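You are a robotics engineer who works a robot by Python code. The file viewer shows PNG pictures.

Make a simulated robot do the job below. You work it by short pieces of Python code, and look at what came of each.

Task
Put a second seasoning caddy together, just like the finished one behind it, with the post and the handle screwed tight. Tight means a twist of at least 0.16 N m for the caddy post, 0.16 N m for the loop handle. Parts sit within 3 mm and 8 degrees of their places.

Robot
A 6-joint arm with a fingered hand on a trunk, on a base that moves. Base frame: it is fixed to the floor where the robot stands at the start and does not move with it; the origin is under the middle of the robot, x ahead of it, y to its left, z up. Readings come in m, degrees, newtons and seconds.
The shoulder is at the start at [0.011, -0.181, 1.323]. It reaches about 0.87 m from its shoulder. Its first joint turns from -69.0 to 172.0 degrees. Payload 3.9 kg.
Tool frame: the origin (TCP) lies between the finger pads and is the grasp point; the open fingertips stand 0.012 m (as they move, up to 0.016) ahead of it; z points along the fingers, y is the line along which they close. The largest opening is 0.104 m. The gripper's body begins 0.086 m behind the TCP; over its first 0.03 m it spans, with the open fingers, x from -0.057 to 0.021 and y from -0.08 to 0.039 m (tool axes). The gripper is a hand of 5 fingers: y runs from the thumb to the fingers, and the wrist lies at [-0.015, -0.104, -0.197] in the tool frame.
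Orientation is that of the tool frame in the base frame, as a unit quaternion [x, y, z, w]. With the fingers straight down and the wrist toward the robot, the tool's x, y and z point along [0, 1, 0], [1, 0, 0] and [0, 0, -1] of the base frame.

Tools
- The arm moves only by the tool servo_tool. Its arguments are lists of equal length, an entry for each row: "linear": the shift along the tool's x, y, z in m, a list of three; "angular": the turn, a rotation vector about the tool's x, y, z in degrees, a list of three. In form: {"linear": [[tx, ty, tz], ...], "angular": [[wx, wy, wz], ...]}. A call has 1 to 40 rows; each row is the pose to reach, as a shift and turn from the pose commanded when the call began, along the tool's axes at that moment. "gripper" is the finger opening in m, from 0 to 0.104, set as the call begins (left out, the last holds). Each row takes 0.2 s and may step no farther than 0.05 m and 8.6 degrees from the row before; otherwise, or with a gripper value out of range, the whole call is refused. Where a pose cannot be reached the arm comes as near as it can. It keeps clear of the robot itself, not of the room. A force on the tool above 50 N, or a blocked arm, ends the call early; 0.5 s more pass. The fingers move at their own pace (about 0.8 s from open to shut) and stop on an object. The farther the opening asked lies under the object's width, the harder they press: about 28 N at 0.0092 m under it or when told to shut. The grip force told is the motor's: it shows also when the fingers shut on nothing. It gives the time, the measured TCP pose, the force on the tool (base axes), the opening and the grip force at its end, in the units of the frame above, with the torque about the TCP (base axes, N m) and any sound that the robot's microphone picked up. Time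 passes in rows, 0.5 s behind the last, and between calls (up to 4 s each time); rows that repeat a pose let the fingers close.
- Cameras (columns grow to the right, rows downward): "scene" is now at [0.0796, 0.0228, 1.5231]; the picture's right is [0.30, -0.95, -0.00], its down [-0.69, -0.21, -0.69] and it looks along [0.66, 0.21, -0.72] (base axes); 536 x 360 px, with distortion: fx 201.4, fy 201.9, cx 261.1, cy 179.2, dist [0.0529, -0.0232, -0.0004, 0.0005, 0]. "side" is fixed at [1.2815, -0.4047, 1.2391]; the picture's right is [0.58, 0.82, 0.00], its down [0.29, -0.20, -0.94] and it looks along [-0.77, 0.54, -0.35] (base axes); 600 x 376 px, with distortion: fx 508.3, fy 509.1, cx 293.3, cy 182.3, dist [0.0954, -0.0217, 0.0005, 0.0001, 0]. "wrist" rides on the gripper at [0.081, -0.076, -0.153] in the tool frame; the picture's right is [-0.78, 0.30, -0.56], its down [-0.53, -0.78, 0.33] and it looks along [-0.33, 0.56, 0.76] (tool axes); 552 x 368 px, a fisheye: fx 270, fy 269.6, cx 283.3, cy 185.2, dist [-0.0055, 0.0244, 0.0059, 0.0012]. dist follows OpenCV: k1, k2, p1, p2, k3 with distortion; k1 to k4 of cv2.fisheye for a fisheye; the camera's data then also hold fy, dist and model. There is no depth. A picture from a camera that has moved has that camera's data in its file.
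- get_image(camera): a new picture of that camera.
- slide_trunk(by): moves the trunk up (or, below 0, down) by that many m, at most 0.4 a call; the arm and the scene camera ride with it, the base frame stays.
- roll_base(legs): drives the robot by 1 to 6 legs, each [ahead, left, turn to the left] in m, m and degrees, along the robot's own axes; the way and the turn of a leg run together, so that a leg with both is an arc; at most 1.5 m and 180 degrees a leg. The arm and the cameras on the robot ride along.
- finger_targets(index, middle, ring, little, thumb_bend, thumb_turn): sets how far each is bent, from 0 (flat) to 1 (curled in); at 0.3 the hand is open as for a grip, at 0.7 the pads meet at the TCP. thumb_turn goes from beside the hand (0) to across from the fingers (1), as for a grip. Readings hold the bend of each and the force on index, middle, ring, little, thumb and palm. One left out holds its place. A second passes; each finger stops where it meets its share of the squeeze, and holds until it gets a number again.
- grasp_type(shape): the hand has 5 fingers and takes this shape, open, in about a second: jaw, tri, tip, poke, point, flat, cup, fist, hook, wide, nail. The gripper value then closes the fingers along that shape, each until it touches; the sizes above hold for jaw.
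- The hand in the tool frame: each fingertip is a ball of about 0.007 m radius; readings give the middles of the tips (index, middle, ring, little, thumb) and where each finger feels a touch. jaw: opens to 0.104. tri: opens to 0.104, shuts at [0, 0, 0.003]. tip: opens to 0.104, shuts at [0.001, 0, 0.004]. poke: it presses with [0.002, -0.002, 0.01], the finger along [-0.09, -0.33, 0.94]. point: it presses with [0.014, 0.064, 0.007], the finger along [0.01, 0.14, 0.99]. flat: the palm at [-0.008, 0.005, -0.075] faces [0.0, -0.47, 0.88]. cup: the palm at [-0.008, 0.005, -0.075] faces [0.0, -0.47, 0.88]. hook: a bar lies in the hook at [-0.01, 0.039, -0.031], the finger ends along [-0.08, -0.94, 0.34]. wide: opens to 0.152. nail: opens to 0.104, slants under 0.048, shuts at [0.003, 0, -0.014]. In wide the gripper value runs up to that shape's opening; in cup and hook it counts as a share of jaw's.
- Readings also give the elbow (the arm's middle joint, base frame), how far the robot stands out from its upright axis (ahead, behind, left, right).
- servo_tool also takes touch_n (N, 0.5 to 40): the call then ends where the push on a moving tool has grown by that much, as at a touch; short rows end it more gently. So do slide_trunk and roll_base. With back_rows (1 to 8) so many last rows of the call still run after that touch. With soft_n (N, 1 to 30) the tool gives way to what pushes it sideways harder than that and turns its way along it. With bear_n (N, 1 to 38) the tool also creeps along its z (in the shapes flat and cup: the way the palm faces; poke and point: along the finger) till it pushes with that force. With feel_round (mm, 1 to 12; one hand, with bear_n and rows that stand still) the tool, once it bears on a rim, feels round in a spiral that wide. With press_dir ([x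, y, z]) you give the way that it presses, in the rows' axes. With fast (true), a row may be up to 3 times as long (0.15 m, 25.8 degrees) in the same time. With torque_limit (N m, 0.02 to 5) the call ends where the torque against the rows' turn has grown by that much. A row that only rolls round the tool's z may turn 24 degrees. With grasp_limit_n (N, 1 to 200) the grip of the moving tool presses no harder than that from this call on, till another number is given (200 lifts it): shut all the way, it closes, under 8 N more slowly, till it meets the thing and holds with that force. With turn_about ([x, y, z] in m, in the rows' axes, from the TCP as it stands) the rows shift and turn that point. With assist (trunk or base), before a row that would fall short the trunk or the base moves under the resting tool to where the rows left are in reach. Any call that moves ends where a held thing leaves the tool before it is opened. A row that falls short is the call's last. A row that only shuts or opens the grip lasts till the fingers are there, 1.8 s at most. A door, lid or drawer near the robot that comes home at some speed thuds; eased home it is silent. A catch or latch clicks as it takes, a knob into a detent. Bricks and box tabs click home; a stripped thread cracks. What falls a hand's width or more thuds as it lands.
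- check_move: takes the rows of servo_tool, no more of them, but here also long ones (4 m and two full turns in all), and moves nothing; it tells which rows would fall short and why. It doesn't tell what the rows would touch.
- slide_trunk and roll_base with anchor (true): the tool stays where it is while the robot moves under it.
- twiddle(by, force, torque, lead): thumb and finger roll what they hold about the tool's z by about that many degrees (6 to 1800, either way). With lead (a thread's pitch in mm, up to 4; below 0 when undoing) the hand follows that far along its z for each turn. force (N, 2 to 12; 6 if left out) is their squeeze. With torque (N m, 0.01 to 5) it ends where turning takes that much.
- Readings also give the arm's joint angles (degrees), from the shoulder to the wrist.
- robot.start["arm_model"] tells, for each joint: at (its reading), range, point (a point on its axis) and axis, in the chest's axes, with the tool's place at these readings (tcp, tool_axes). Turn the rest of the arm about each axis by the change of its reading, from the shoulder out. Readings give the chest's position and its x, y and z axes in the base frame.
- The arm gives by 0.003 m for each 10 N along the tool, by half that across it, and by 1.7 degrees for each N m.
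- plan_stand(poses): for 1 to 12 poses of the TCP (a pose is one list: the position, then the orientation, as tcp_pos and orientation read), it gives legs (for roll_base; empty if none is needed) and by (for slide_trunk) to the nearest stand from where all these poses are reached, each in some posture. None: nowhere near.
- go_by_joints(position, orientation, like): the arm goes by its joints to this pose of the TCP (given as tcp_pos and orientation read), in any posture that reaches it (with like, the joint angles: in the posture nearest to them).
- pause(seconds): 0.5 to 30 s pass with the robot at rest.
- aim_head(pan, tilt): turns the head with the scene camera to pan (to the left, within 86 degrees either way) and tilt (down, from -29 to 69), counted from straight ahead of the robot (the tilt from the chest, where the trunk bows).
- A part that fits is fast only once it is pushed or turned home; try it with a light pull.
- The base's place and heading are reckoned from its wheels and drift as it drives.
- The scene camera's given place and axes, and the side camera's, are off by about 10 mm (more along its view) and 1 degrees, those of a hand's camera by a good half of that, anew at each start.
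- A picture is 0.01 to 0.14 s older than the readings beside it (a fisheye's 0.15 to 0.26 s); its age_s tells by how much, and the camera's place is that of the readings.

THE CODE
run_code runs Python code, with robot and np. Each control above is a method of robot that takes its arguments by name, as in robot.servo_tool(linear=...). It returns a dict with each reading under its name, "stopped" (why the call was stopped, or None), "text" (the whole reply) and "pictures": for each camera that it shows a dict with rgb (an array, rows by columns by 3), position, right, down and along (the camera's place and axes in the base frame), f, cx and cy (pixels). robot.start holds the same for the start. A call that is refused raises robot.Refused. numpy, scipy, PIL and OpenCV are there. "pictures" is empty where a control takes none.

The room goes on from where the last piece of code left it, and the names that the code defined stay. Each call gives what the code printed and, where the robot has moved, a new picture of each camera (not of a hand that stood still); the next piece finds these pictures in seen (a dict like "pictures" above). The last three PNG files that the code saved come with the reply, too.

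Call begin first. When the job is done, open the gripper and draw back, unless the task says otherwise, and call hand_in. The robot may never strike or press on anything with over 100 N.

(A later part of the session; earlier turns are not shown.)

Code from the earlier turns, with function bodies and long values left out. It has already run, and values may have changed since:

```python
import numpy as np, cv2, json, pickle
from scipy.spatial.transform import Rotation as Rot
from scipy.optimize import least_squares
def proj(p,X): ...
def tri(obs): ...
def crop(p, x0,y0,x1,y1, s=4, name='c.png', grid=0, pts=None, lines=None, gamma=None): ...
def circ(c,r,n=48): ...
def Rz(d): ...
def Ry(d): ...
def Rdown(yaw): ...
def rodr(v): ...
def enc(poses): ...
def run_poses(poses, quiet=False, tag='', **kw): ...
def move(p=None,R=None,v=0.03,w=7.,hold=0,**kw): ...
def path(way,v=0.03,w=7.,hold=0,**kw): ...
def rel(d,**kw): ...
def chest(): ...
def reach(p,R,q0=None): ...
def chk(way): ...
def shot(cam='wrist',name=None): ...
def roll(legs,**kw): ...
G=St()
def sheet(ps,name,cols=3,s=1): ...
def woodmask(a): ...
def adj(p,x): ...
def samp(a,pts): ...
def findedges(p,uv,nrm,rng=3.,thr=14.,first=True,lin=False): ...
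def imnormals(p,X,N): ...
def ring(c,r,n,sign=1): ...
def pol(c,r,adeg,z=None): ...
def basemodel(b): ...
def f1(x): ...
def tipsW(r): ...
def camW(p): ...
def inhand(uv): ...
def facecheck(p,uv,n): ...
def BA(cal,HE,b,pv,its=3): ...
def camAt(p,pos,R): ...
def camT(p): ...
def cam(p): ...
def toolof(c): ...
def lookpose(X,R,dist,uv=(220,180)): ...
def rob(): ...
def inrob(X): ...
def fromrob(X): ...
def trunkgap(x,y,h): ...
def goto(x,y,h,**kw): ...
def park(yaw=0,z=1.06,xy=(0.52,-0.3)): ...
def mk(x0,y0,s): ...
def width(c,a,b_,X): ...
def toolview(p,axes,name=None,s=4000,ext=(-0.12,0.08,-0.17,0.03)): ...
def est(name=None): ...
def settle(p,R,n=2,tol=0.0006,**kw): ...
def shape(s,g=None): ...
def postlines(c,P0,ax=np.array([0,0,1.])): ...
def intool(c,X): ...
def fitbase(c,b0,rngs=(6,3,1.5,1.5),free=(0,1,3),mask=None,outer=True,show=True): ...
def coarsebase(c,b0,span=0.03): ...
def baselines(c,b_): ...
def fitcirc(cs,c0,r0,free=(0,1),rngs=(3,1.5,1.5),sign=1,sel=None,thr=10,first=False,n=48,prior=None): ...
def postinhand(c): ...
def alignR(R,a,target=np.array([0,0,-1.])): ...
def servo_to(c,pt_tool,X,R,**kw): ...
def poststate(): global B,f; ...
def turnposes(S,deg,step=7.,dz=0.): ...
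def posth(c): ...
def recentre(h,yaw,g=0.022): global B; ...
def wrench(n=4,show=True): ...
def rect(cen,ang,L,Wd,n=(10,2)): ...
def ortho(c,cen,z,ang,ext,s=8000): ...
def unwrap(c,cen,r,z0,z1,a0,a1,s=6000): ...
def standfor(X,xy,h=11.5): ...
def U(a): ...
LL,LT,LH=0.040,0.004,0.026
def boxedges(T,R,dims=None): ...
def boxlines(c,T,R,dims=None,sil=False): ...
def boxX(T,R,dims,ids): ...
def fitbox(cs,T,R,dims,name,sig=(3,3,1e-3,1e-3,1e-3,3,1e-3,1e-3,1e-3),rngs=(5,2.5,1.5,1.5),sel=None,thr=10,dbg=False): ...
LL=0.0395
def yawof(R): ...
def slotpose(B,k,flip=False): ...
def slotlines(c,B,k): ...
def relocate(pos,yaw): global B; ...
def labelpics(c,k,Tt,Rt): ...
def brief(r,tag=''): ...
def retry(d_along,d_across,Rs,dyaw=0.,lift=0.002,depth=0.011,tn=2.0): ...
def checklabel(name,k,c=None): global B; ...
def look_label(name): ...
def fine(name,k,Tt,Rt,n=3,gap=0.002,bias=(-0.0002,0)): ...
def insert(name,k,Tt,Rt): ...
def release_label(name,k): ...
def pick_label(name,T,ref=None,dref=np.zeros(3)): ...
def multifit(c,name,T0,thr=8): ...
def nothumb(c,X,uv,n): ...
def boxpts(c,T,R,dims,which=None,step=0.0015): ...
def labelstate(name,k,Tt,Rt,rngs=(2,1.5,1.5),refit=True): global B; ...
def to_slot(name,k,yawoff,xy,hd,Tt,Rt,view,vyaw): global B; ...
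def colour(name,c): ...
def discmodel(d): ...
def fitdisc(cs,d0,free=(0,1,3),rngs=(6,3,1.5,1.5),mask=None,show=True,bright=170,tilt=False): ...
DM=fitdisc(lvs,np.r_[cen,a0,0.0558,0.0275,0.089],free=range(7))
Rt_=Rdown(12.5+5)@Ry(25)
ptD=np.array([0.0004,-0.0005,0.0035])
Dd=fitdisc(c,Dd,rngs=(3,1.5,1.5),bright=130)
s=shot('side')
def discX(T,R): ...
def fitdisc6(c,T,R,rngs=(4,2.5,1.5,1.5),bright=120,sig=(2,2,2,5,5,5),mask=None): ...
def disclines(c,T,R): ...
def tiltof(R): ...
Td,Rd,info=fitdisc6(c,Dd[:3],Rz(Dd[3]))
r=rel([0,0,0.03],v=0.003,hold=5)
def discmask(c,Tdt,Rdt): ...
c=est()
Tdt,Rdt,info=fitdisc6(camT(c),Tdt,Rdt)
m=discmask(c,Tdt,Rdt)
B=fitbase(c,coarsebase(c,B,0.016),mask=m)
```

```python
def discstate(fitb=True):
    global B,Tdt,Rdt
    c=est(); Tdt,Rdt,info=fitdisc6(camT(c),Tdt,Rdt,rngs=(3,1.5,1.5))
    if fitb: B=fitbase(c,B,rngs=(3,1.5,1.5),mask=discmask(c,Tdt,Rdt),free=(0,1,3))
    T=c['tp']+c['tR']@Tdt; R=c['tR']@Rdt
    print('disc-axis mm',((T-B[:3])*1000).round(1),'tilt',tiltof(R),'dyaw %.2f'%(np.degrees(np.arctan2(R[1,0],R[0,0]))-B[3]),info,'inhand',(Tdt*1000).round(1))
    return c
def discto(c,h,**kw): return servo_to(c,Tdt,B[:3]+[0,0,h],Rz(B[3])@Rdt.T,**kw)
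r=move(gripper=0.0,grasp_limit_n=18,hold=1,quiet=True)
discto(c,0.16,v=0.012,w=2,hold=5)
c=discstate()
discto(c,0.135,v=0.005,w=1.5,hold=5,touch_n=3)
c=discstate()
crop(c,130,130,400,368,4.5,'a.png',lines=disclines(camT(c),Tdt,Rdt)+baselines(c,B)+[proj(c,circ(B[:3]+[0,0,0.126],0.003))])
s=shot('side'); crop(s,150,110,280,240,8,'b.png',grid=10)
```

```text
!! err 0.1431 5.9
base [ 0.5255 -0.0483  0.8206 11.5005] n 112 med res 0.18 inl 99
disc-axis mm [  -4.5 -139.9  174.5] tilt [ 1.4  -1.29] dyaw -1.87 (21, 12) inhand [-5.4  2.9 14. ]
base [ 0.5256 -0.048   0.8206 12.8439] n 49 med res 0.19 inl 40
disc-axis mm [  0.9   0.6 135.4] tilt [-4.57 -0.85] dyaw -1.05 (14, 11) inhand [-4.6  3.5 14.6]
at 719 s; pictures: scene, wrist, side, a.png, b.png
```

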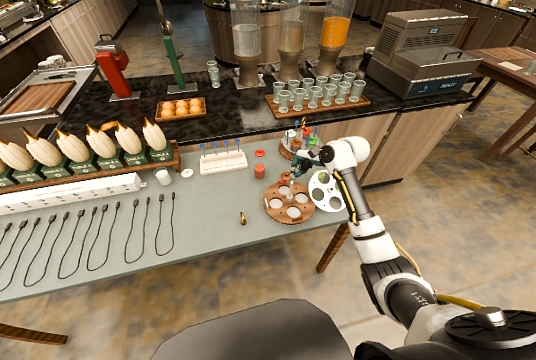

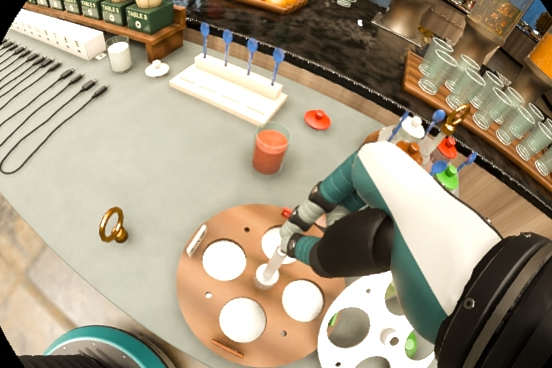

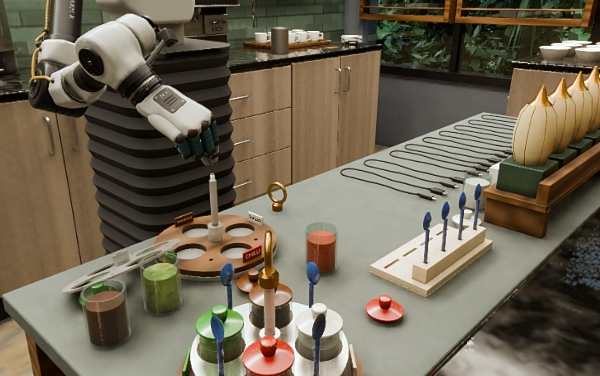

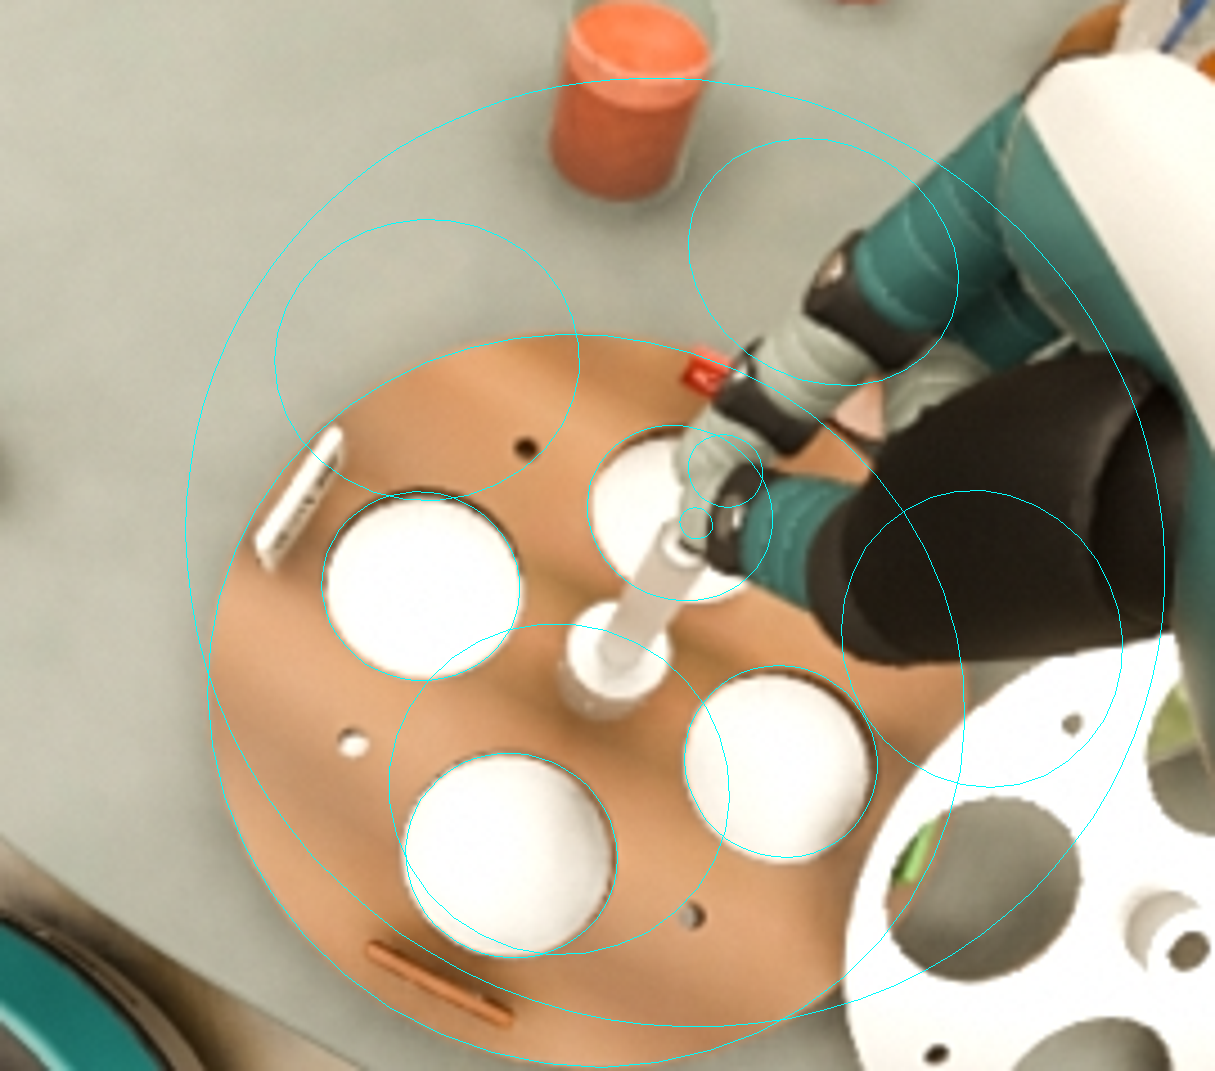

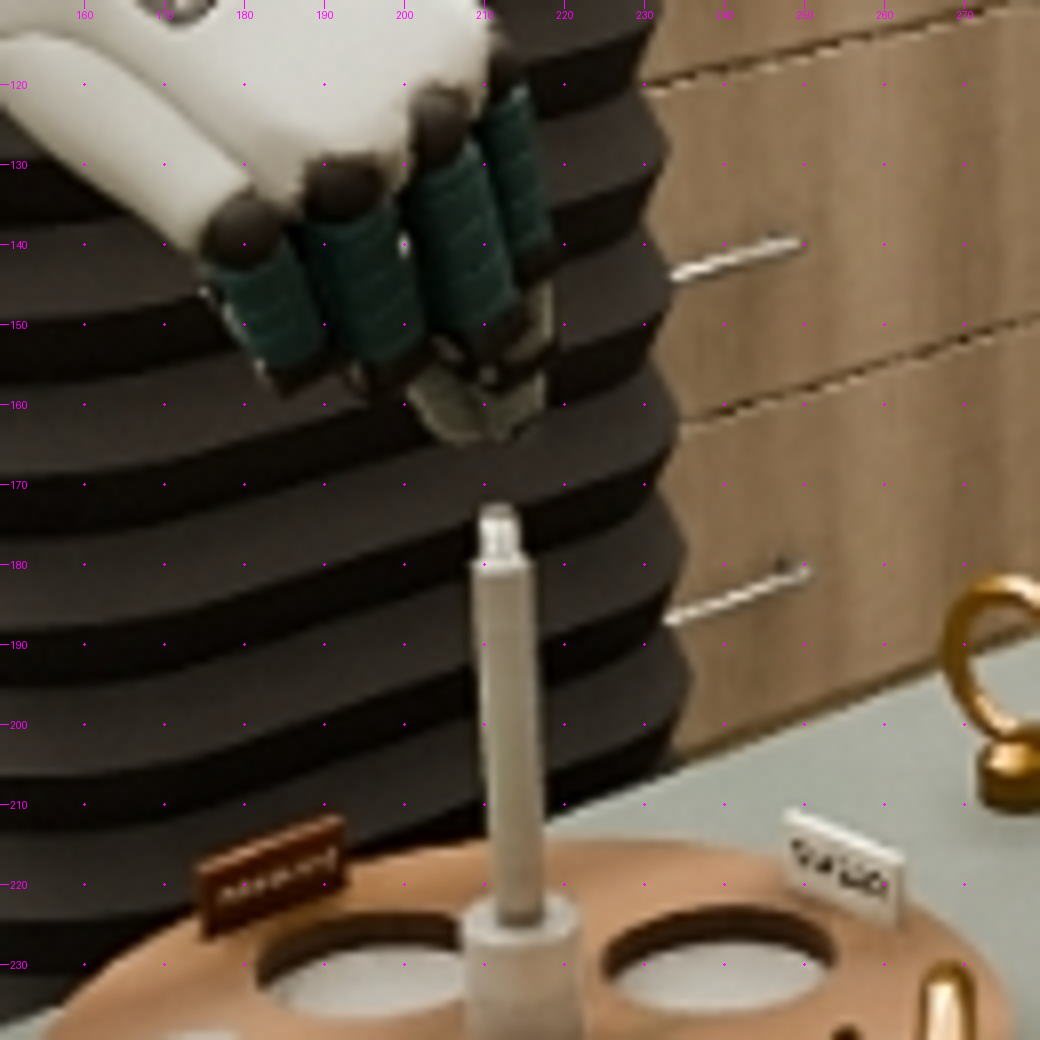

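```python
print(G.last['text'])
rel([0,0,0.05],v=0.015,gripper=0.03,quiet=True)
dv=[]
for p_,R_ in (([0.50,-0.20,1.0],Rdown(10)),([0.50,-0.27,0.97],Rdown(15)@Ry(20)),([0.58,-0.26,0.98],Rdown(65)),([0.47,-0.22,0.97],Rdown(-30))):
    r=move(p_,R_,v=0.02,hold=4,quiet=True); dv.append(est())
sheet(dv,'a.png',2,1.4)
s=shot('side'); crop(s,50,200,230,355,7,'b.png',grid=10)
```

```text
clock: 719.1
tcp_pos: [0.5235, -0.0501, 0.9706]
orientation: [0.564, 0.8, 0.125, -0.161]
contact_force: [0.4, 0.4, 0.2]
mean force: [0.05, -0.18, -0.08]
moment: [0.0, -0.01, -0.04]
gripper_width: 0.0
grip_force: 17.7
shape: tip
bend: [0.7, 1.0, 1.0, 1.0, 0.7, 1.0]
finger forces: [0.0, 0.1, 0.0, 0.0, 0.0, 0.0]
fingertips: [[0.0019, 0.0049, 0.0045], [-0.0067, -0.0023, -0.0593], [-0.0251, -0.0047, -0.066], [-0.0365, -0.0062, -0.0699], [-0.0024, -0.0032, 0.0015]]
joint angles: [18.1, 23.6, 0.0, 101.7, 46.0, -79.4, 8.7]
elbow: [0.1552, -0.1857, 1.0439]
joints allow a turn about the tool's z of: [90.0, -90.0]
trunk travel left (down, up): [-0.425, 0.032]
robot x, y, heading: [-0.0403, 0.0946, 11.7]
stands out: [0.57, 0.311, 0.284, 0.405]
chest position: [-0.0657, 0.0849, 1.3214]
chest axes: [[0.9797, 0.2004, -0.0043], [-0.2004, 0.9797, 0.0029], [0.0048, -0.002, 1.0]]
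head pan, tilt: [-14.9, 48.1]
at 733 s; pictures: scene, wrist, side, a.png, b.png
```

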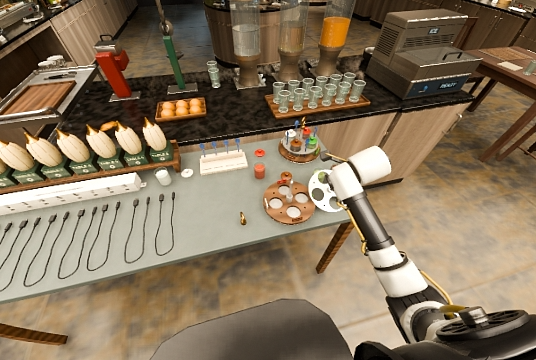

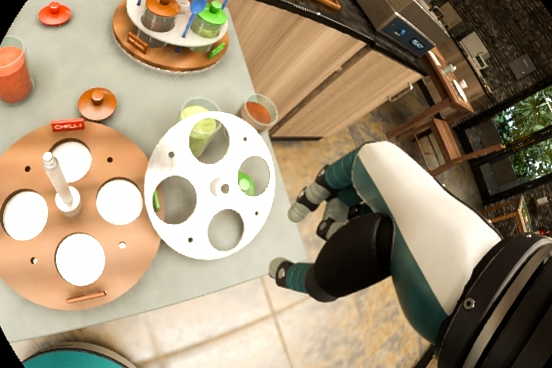

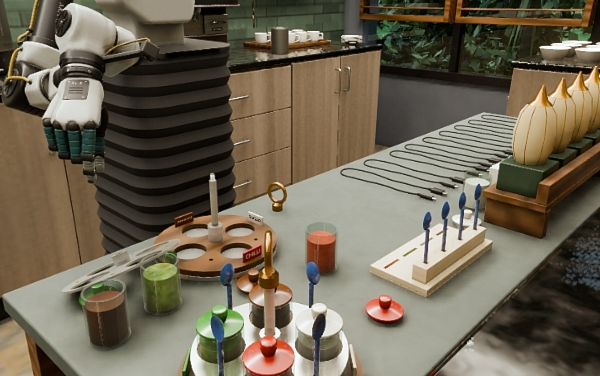

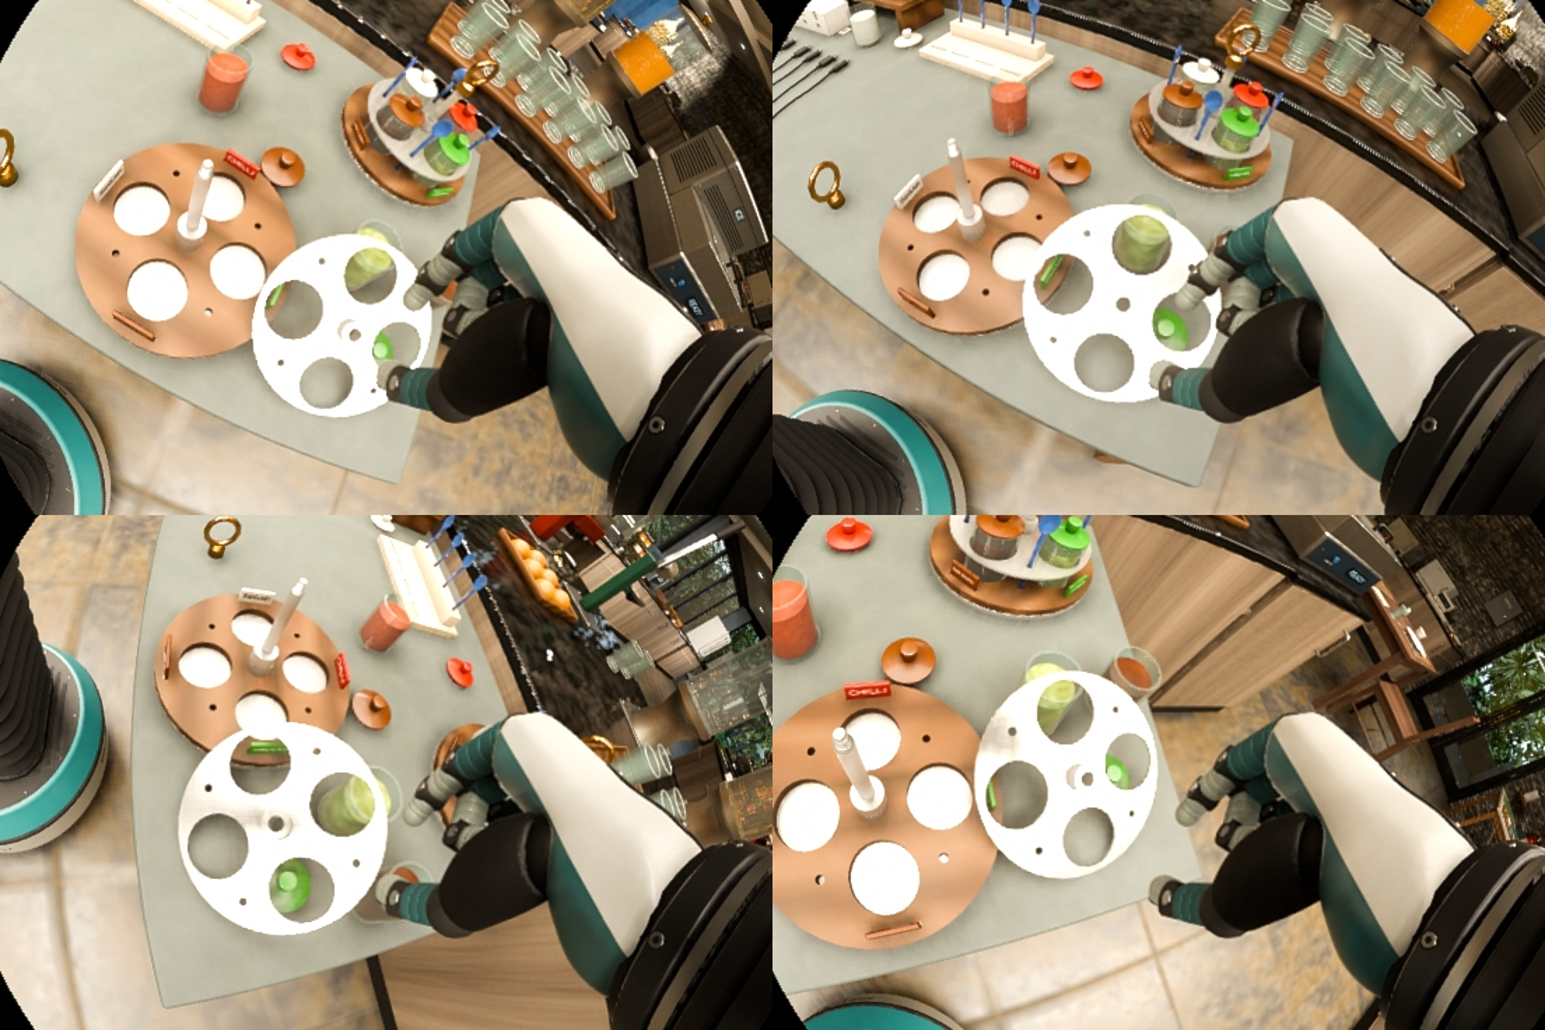

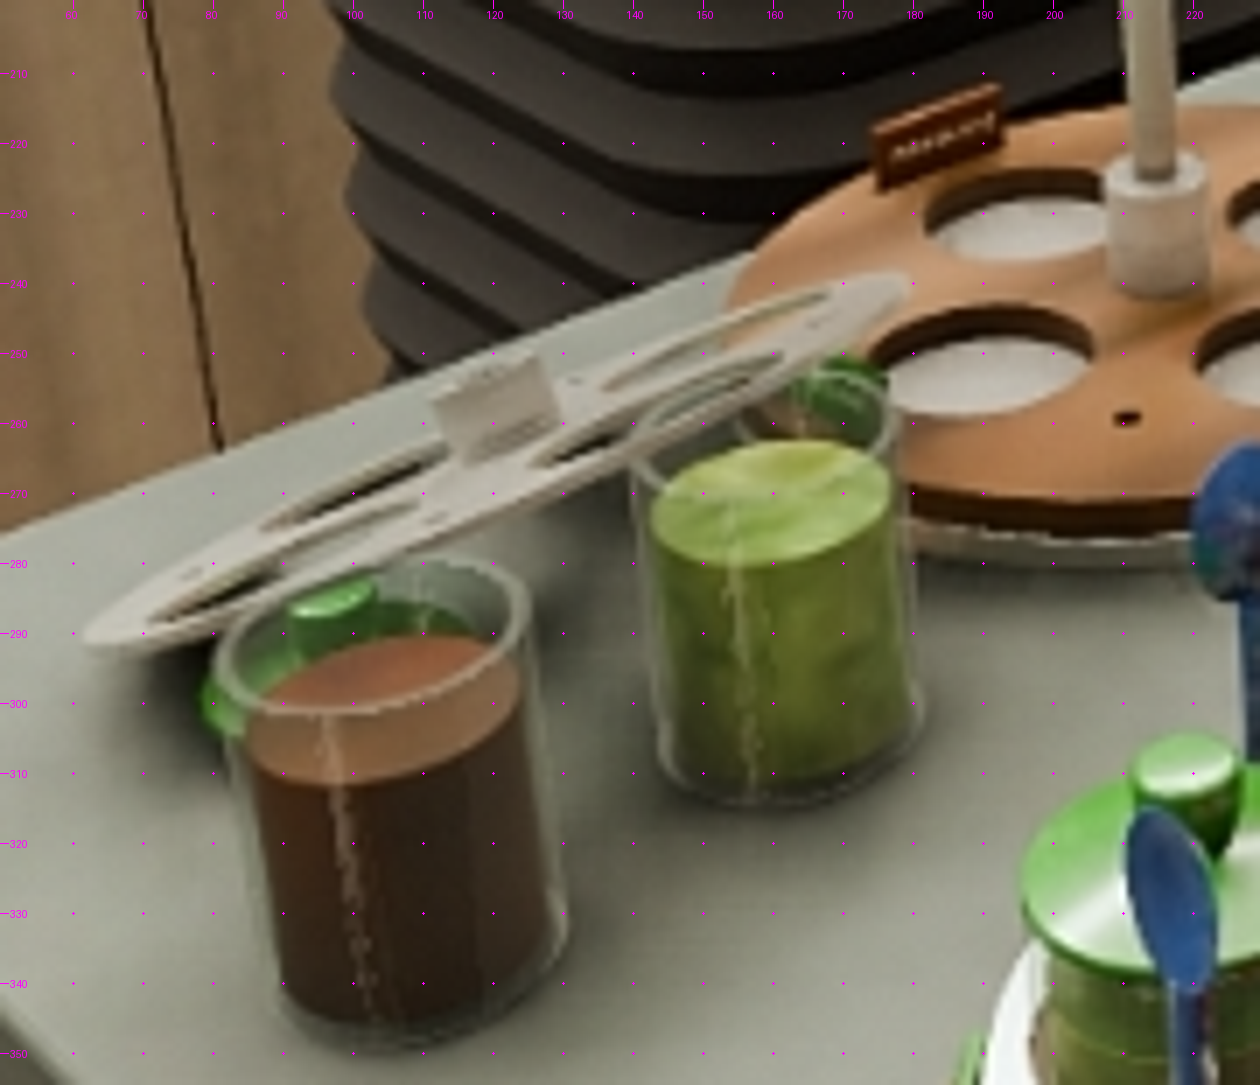

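```python
B[3]=11.5
Hs=[tri([(dv[0],np.array(a)/1.4),(dv[1],(np.array(b_)-[773,0])/1.4),(dv[2],(np.array(c_)-[0,515])/1.4),(dv[3],(np.array(d_)-[773,515])/1.4)]) for a,b_,c_,d_ in
    [((321,261),(1087,233),(316,751),(1012,731)),((281,362),(1053,339),(208,788),(1038,850))]]
print(Hs)
hub=tri([(dv[0],np.array((354,333))/1.4),(dv[1],(np.array((1123,304))-[773,0])/1.4),(dv[2],(np.array((276,823))-[0,515])/1.4),(dv[3],(np.array((1089,778))-[773,515])/1.4)]); print(hub)
h3=tri([(dv[0],np.array((373,390))/1.4),(dv[2],(np.array((242,901))-[0,515])/1.4),(dv[3],(np.array((1130,813))-[773,515])/1.4)]); print(h3)
P1,P2,P3=Hs[0][0],Hs[1][0],h3[0]
n_=np.cross(P2-P1,P3-P1); n_/=np.linalg.norm(n_); n_*=np.sign(n_[2]); cen=(P1+P3)/2
ex=(P1-P2); ex-=n_*(ex@n_); ex/=np.linalg.norm(ex); R_=np.c_[ex,np.cross(n_,ex),n_]
res=[fitdisc6(c,cen,R_) for c in dv]
for T_,R1,i in res: print(T_,R1[:,2],i)
Td=np.mean([r_[0] for r_ in res],0); Rd=Rot.from_matrix([r_[1] for r_ in res]).mean().as_matrix(); print(Td,Rd,np.degrees(np.arccos(Rd[2,2])))
X,_=discX(Td,Rd); print('lowest',X[np.argmin(X[:,2])],'highest',X[np.argmax(X[:,2])])
B=fitbase(dv[0],B,mask=lambda X,uv: uv[:,0]<175)
S,a=slotpose(B,3); print('label top to disc plane',[(S+[0,0,0.018]+s_*U(a+90)*0.02-Td)@Rd[:,2] for s_ in (-1,1)])
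crop(dv[2],110,130,300,320,6,'a.png',lines=disclines(dv[2],Td,Rd)+boxlines(dv[2],S+[0,0,0.018],Rdown(a),(LL,LT,0.018)),gamma=1.4)
```

```text
[(array([ 0.5775, -0.155 ,  0.8642]), [[0.4, 0.0], [-0.1, 0.0], [1.4, -0.2], [-0.4, 1.8]]), (array([ 0.4938, -0.186 ,  0.8195]), [[-0.3, 0.4], [0.3, -0.1], [1.8, -0.3], [0.3, 1.6]])]
(array([ 0.5463, -0.2199,  0.8574]), [[0.9, 1.2], [0.3, -0.6], [1.7, -0.3], [-1.2, 1.7]])
(array([ 0.5286, -0.2799,  0.8167]), [[-0.2, 0.1], [2.1, -0.2], [0.4, 1.6]])
[ 0.5529 -0.2169  0.8412] [-0.4106 -0.1502  0.8994] (187, 108)
[ 0.5525 -0.2174  0.8425] [-0.4082 -0.1609  0.8986] (185, 125)
[ 0.5504 -0.2184  0.8437] [-0.417  -0.1542  0.8957] (228, 172)
[ 0.5547 -0.2177  0.8423] [-0.4175 -0.1536  0.8956] (248, 150)
[ 0.5526 -0.2176  0.8424] [[ 0.8446 -0.3403 -0.4134]
 [ 0.3031  0.9403 -0.1547]
 [ 0.4413  0.0054  0.8973]] 26.190560861167246
lowest [ 0.4765 -0.2449  0.8026] highest [ 0.6287 -0.1903  0.8822]
base [ 0.5258 -0.0487  0.8206 11.3951] n 161 med res 0.28 inl 115
label top to disc plane [np.float64(-0.003065089605960445), np.float64(-0.020495944634378403)]
at 733 s; pictures: a.png
```

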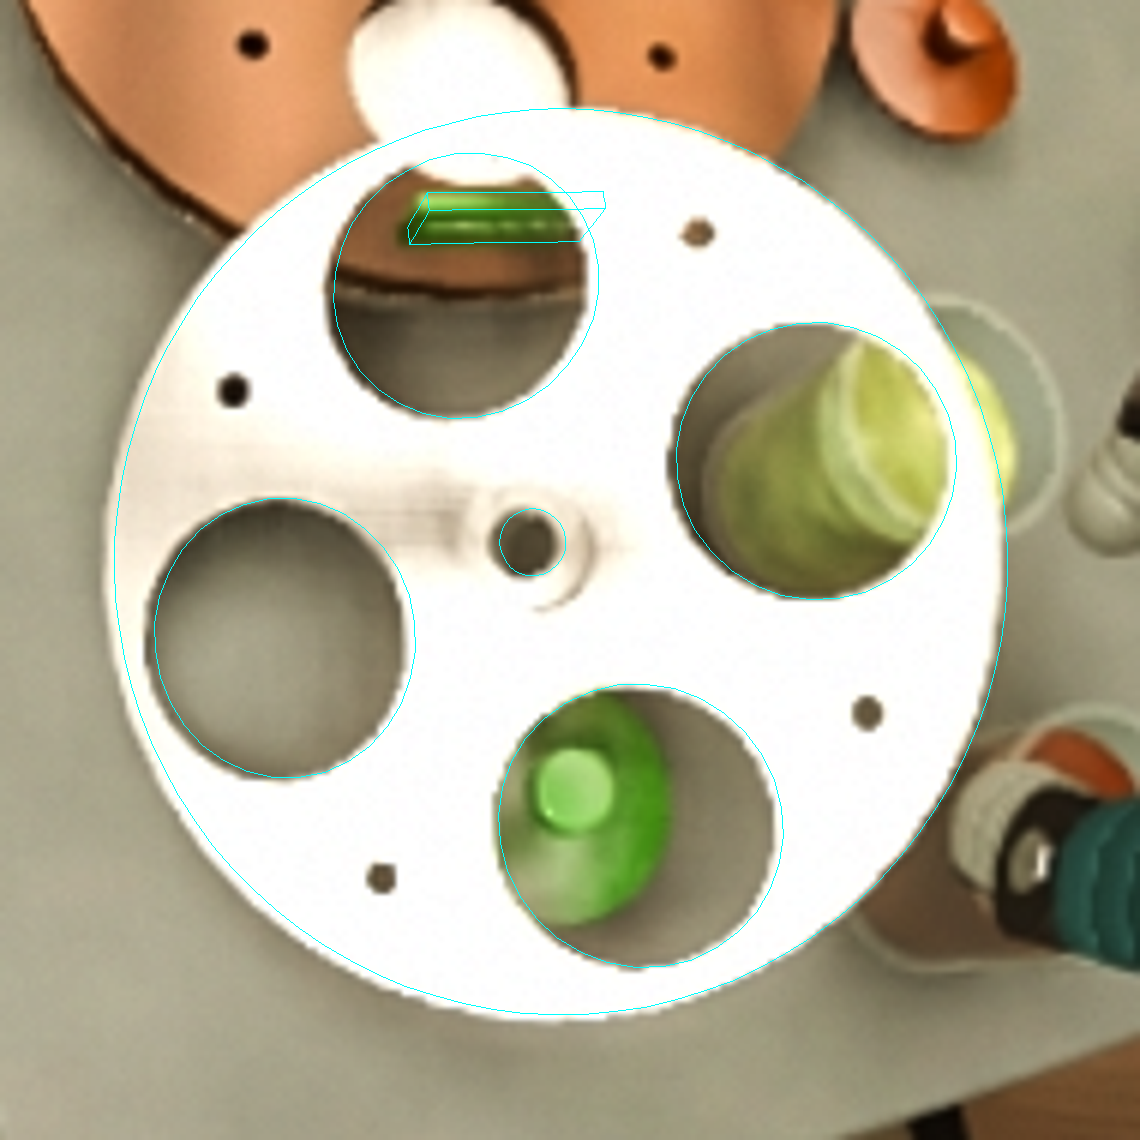

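```python
shape('tri',0.04)
ptH=np.array([0.0,0.0008,0.0036])
def toolfor(Rd): return np.c_[Rd[:,1],Rd[:,0],-Rd[:,2]]
Rg=toolfor(Rd); print(np.linalg.det(Rg))
n_=Rd[:,2]
way=[(Td+n_*0.10+[0,0,0.02],Rg),(Td+n_*0.06,Rg),(Td+n_*0.012,Rg)]; print(chk(way))
rel([0,0,0.02],quiet=True)
move(*way[0],v=0.02,quiet=True); move(*way[1],v=0.01,hold=5,touch_n=3)
c=est(); Td,Rd,info=fitdisc6(c,Td,Rd,sig=(2,2,1,1,1,2)); print(Td,Rd[:,2],info)
servo_to(c,ptH,Td+Rd[:,2]*0.03,toolfor(Rd),v=0.005,hold=5,touch_n=3)
c=est(); Td,Rd,info=fitdisc6(c,Td,Rd,sig=(2,2,1,1,1,2)); print(Td,Rd[:,2],info,intool(c,Td)*1000)
crop(c,150,130,400,368,5,'a.png',lines=disclines(c,Td,Rd),gamma=1.3)
s=shot('side'); crop(s,30,170,210,340,7,'b.png',grid=10)
```

```text
1.0000000000000007
(np.float64(0.1), np.float64(29.0), array([  0.,  36.,   0.,  85.,  62., -25., -28.]))
 t742 p [ 0.5275 -0.2282  0.8973] yaw19.8 F [0.9, 0.3, 0.2] w 0.0377 ff [0.0, 0.0, 0.1, 0.0, 0.0, 0.0]   | mean force: [-0.1, -0.19, -0.17]
[ 0.5531 -0.2177  0.8421] [-0.406  -0.1572  0.9002] (182, 156)
[ 0.5535 -0.2174  0.8426] [-0.4087 -0.1567  0.8991] (172, 150) [-0.63    0.9572 33.1281]
at 744 s; pictures: scene, wrist, side, a.png, b.png
```

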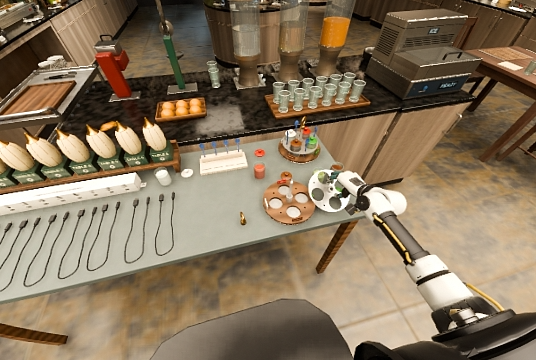

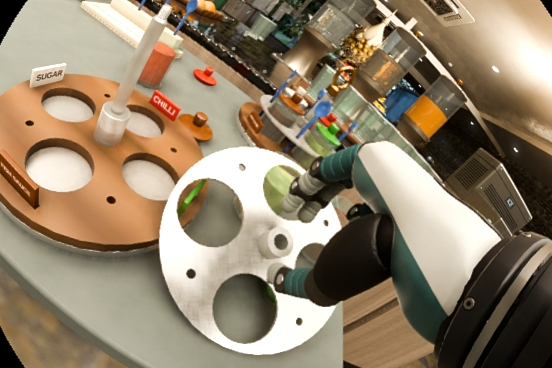

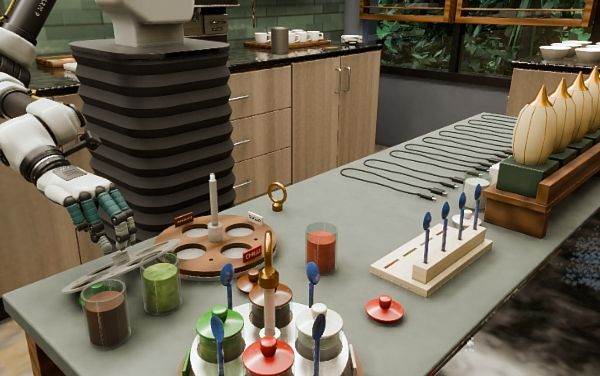

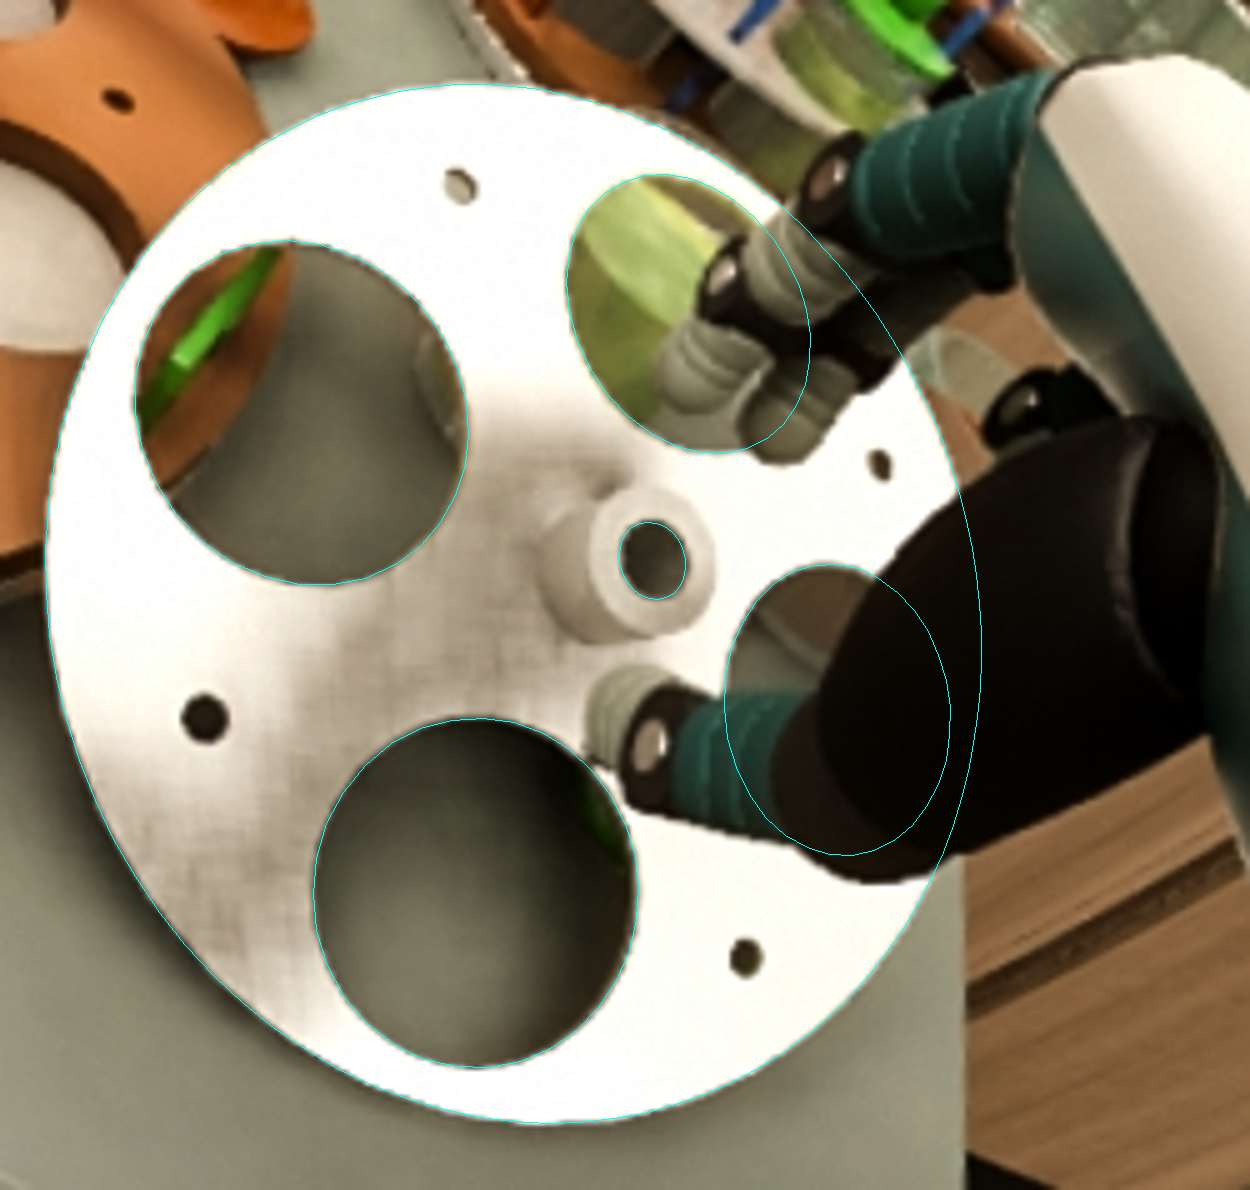

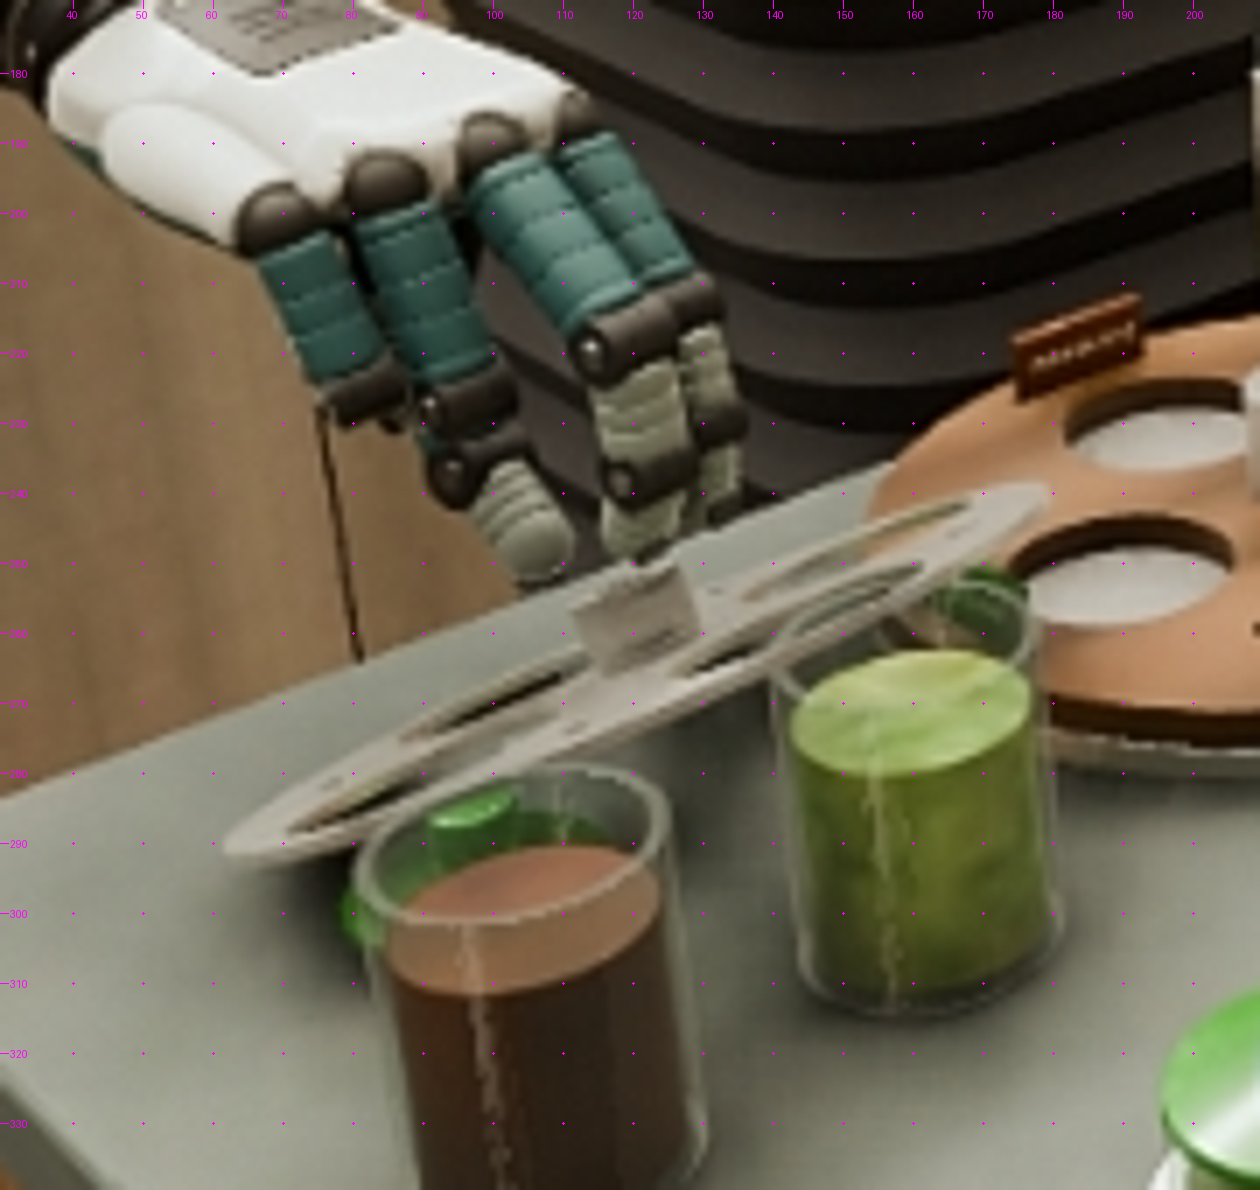

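```python
servo_to(c,ptH,Td+Rd[:,2]*0.014,toolfor(Rd),v=0.003,hold=4,touch_n=2)
c=est(); Td,Rd,info=fitdisc6(c,Td,Rd,sig=(2,2,1,1,1,2)); print(info,intool(c,Td)*1000)
r=servo_to(c,ptH,Td+Rd[:,2]*0.0088,toolfor(Rd),v=0.001,hold=4,touch_n=2,quiet=False)
c=est(); Td,Rd,info=fitdisc6(c,Td,Rd,sig=(2,2,1,1,1,2)); print(info,intool(c,Td)*1000)
r=move(gripper=0.0,grasp_limit_n=7,hold=8); print(r.get('touch'))
r=move(gripper=0.0,grasp_limit_n=16,hold=4); print(r.get('touch'))
c=est(); Td,Rd,info=fitdisc6(c,Td,Rd,sig=(2,2,1,1,1,2)); Tdt=intool(c,Td); Rdt=c['tR'].T@Rd
def inhand_disc(tag=''):
    global Tdt,Rdt
    c=est(); T1,R1,info=fitdisc6(camT(c),Tdt,Rdt,rngs=(3,1.5,1.5))
    print(tag,'t',G.last['clock'],'inhand',(T1*1000).round(1),'n',np.degrees(R1[:2,2]).round(1),'az %.1f'%np.degrees(np.arctan2(R1[0,0],R1[1,0])),info,'w',G.last['gripper_width'],G.last['finger forces'])
    assert info[1]>60 and G.last['gripper_width']>0.01, 'disc lost'
    Tdt,Rdt=T1,R1; return c
inhand_disc('gripped')
r=rel([0,0,0.009],v=0.0015,hold=3); print(r.get('touch'))
for i in range(4):
    c=inhand_disc(); G.last=robot.pause(seconds=2)
crop(c,150,130,400,368,5,'a.png',lines=disclines(camT(c),Tdt,Rdt),gamma=1.3)
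```

```text
(163, 127) [-0.0453  0.9227 17.5492]
 t749 p [ 0.5473 -0.2193  0.8528] yaw19.7 F [-0.1, 0.5, -0.5] w 0.0377 ff [0.0, 0.1, 0.0, 0.1, 0.1, 0.0]   | mean force: [0.26, -0.21, 0.04]
(157, 132) [-0.1076  0.9322 11.9866]
 t752 p [ 0.5471 -0.2193  0.853 ] yaw19.7 F [0.2, 0.9, 0.4] w 0.0153 ff [3.0, 2.5, 0.0, 0.0, 5.0, 0.0]   | mean force: [-0.02, 0.23, 0.46]
[[0.0064, 0.0088, 0.0053], [-0.007, 0.0085, 0.0043], None, None, [-0.0013, -0.0122, 0.0032]]
 t753 p [ 0.5472 -0.2191  0.8527] yaw19.7 F [-0.8, 1.1, -0.4] w 0.0152 ff [6.8, 6.1, 0.0, 0.1, 12.2, 0.0]   | mean force: [-0.09, 0.34, 0.23]
[[0.0065, 0.0085, 0.0049], [-0.0082, 0.0091, 0.005], None, None, [-0.001, -0.0121, 0.0027]]
gripped t 752.6 inhand [-0.2 -0.6 11.6] n [ 0. -0.] az 0.7 (165, 137) w 0.0152 [6.8, 6.1, 0.0, 0.1, 12.2, 0.0]
 t755 p [ 0.5464 -0.2194  0.8625] yaw19.8 F [0.2, -0.1, -3.8] w 0.0137 ff [6.7, 7.0, 0.1, 0.0, 14.1, 0.1]   | mean force: [-0.21, -0.05, -3.46]
[[0.0057, 0.0075, 0.0042], [-0.0078, 0.0086, 0.0043], None, None, [-0.0015, -0.0125, 0.0034]]
 t 755.2 inhand [-0.8 -0.7 12. ] n [-1.5  1.3] az 4.2 (163, 135) w 0.0137 [6.7, 7.0, 0.1, 0.0, 14.1, 0.1]
 t 757.2 inhand [-0.4 -0.8 11.9] n [-1.3  1. ] az 2.7 (165, 136) w 0.0137 [7.3, 6.4, 0.0, 0.0, 13.6, 0.0]
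 t 759.2 inhand [-0.4 -0.8 12. ] n [-1.3  1. ] az 2.7 (165, 134) w 0.0137 [7.2, 6.5, 0.1, 0.0, 13.5, 0.0]
 t 761.2 inhand [-0.6 -0.8 11.8] n [-1.2  1.9] az 3.4 (164, 136) w 0.0143 [7.3, 7.5, 0.1, 0.0, 15.0, 0.1]
at 763 s; pictures: scene, wrist, side, a.png
```

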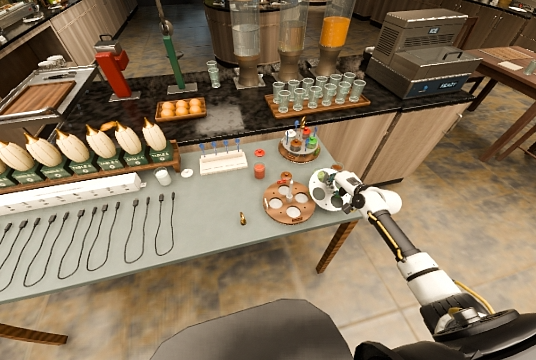

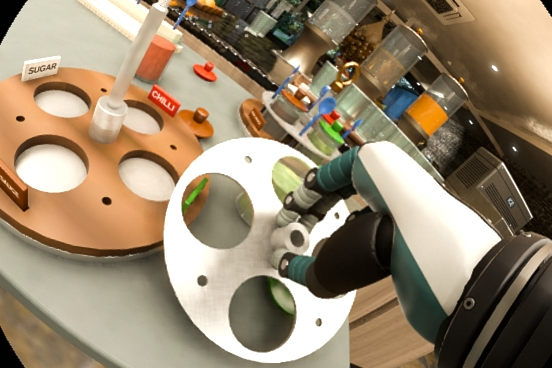

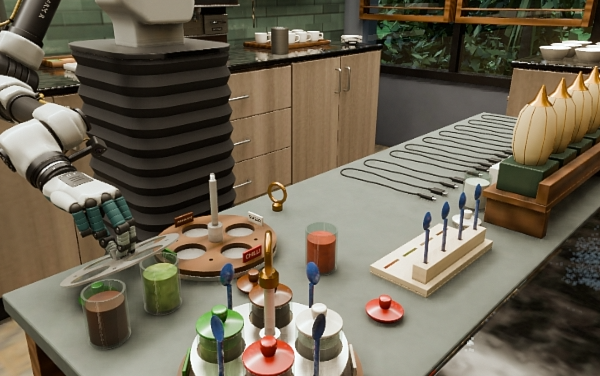

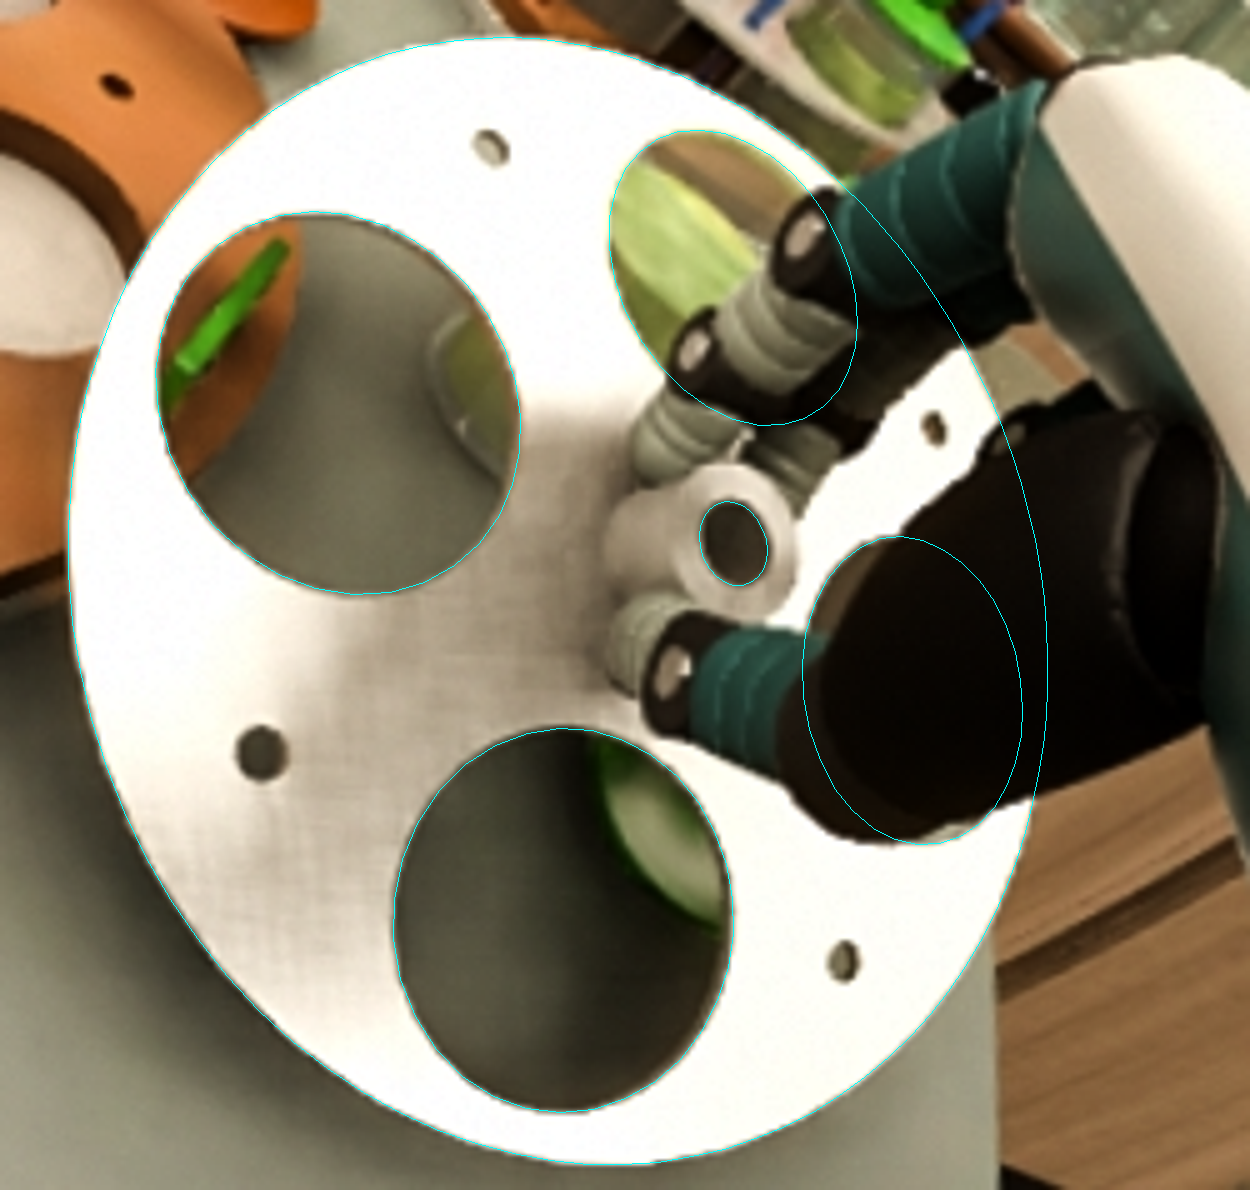

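```python
c=inhand_disc()
T=c['tp']+c['tR']@Tdt
r=servo_to(c,Tdt,T+[-0.008,0,0.058],Rz(B[3])@Rdt.T,v=0.004,w=2,hold=3,touch_n=4); assert not r['stopped'], r['stopped']
c=inhand_disc('level')
B=fitbase(c,B,rngs=(3,1.5,1.5),mask=discmask(c,Tdt,Rdt))
T=c['tp']+c['tR']@Tdt
r=servo_to(c,Tdt,[B[0],B[1]-0.13,B[2]+0.142],Rz(B[3])@Rdt.T,v=0.006,w=2,hold=4); assert not r['stopped'], r['stopped']
c=inhand_disc('high'); B=fitbase(c,B,rngs=(3,1.5,1.5),mask=discmask(c,Tdt,Rdt)); B1=B.copy()
r=discto(c,0.142,v=0.008,w=2,hold=4); assert not r['stopped'], r['stopped']
c=inhand_disc('over'); c=discstate()
crop(c,130,130,400,368,4.5,'a.png',lines=disclines(camT(c),Tdt,Rdt)+baselines(c,B)+[proj(c,circ(B[:3]+[0,0,0.126],0.003))])
s=shot('side'); crop(s,150,110,280,240,8,'b.png',grid=10)
```

```text
t 763.2 inhand [-0.7 -0.8 11.9] n [-1.2  1.9] az 3.4 (164, 138) w 0.0143 [7.2, 7.6, 0.1, 0.1, 14.9, 0.0]
level t 767.0 inhand [-0.7 -0.7 12.1] n [-1.4  2. ] az 4.9 (160, 118) w 0.0142 [7.3, 9.3, 0.0, 0.0, 14.6, 0.0]
base [ 0.5265 -0.0483  0.8206 11.3636] n 186 med res 0.19 inl 163
high t 770.3 inhand [-0.8 -0.7 12.2] n [-1.6  1.9] az 5.2 (157, 111) w 0.0142 [7.0, 9.3, 0.0, 0.1, 14.5, 0.0]
base [ 0.5259 -0.0486  0.8206 11.4835] n 182 med res 0.17 inl 155
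over t 775.2 inhand [-1.  -0.6 12.5] n [-1.5  1.1] az 3.5 (162, 121) w 0.0135 [7.3, 9.0, 0.0, 0.0, 14.2, 0.0]
base [ 0.5249 -0.0471  0.8206 11.6112] n 105 med res 0.15 inl 93
disc-axis mm [  0.8  -0.5 141. ] tilt [-0.67  0.02] dyaw -1.59 (160, 116) inhand [-1.1 -0.5 12.6]
at 775 s; pictures: scene, wrist, side, a.png, b.png
```

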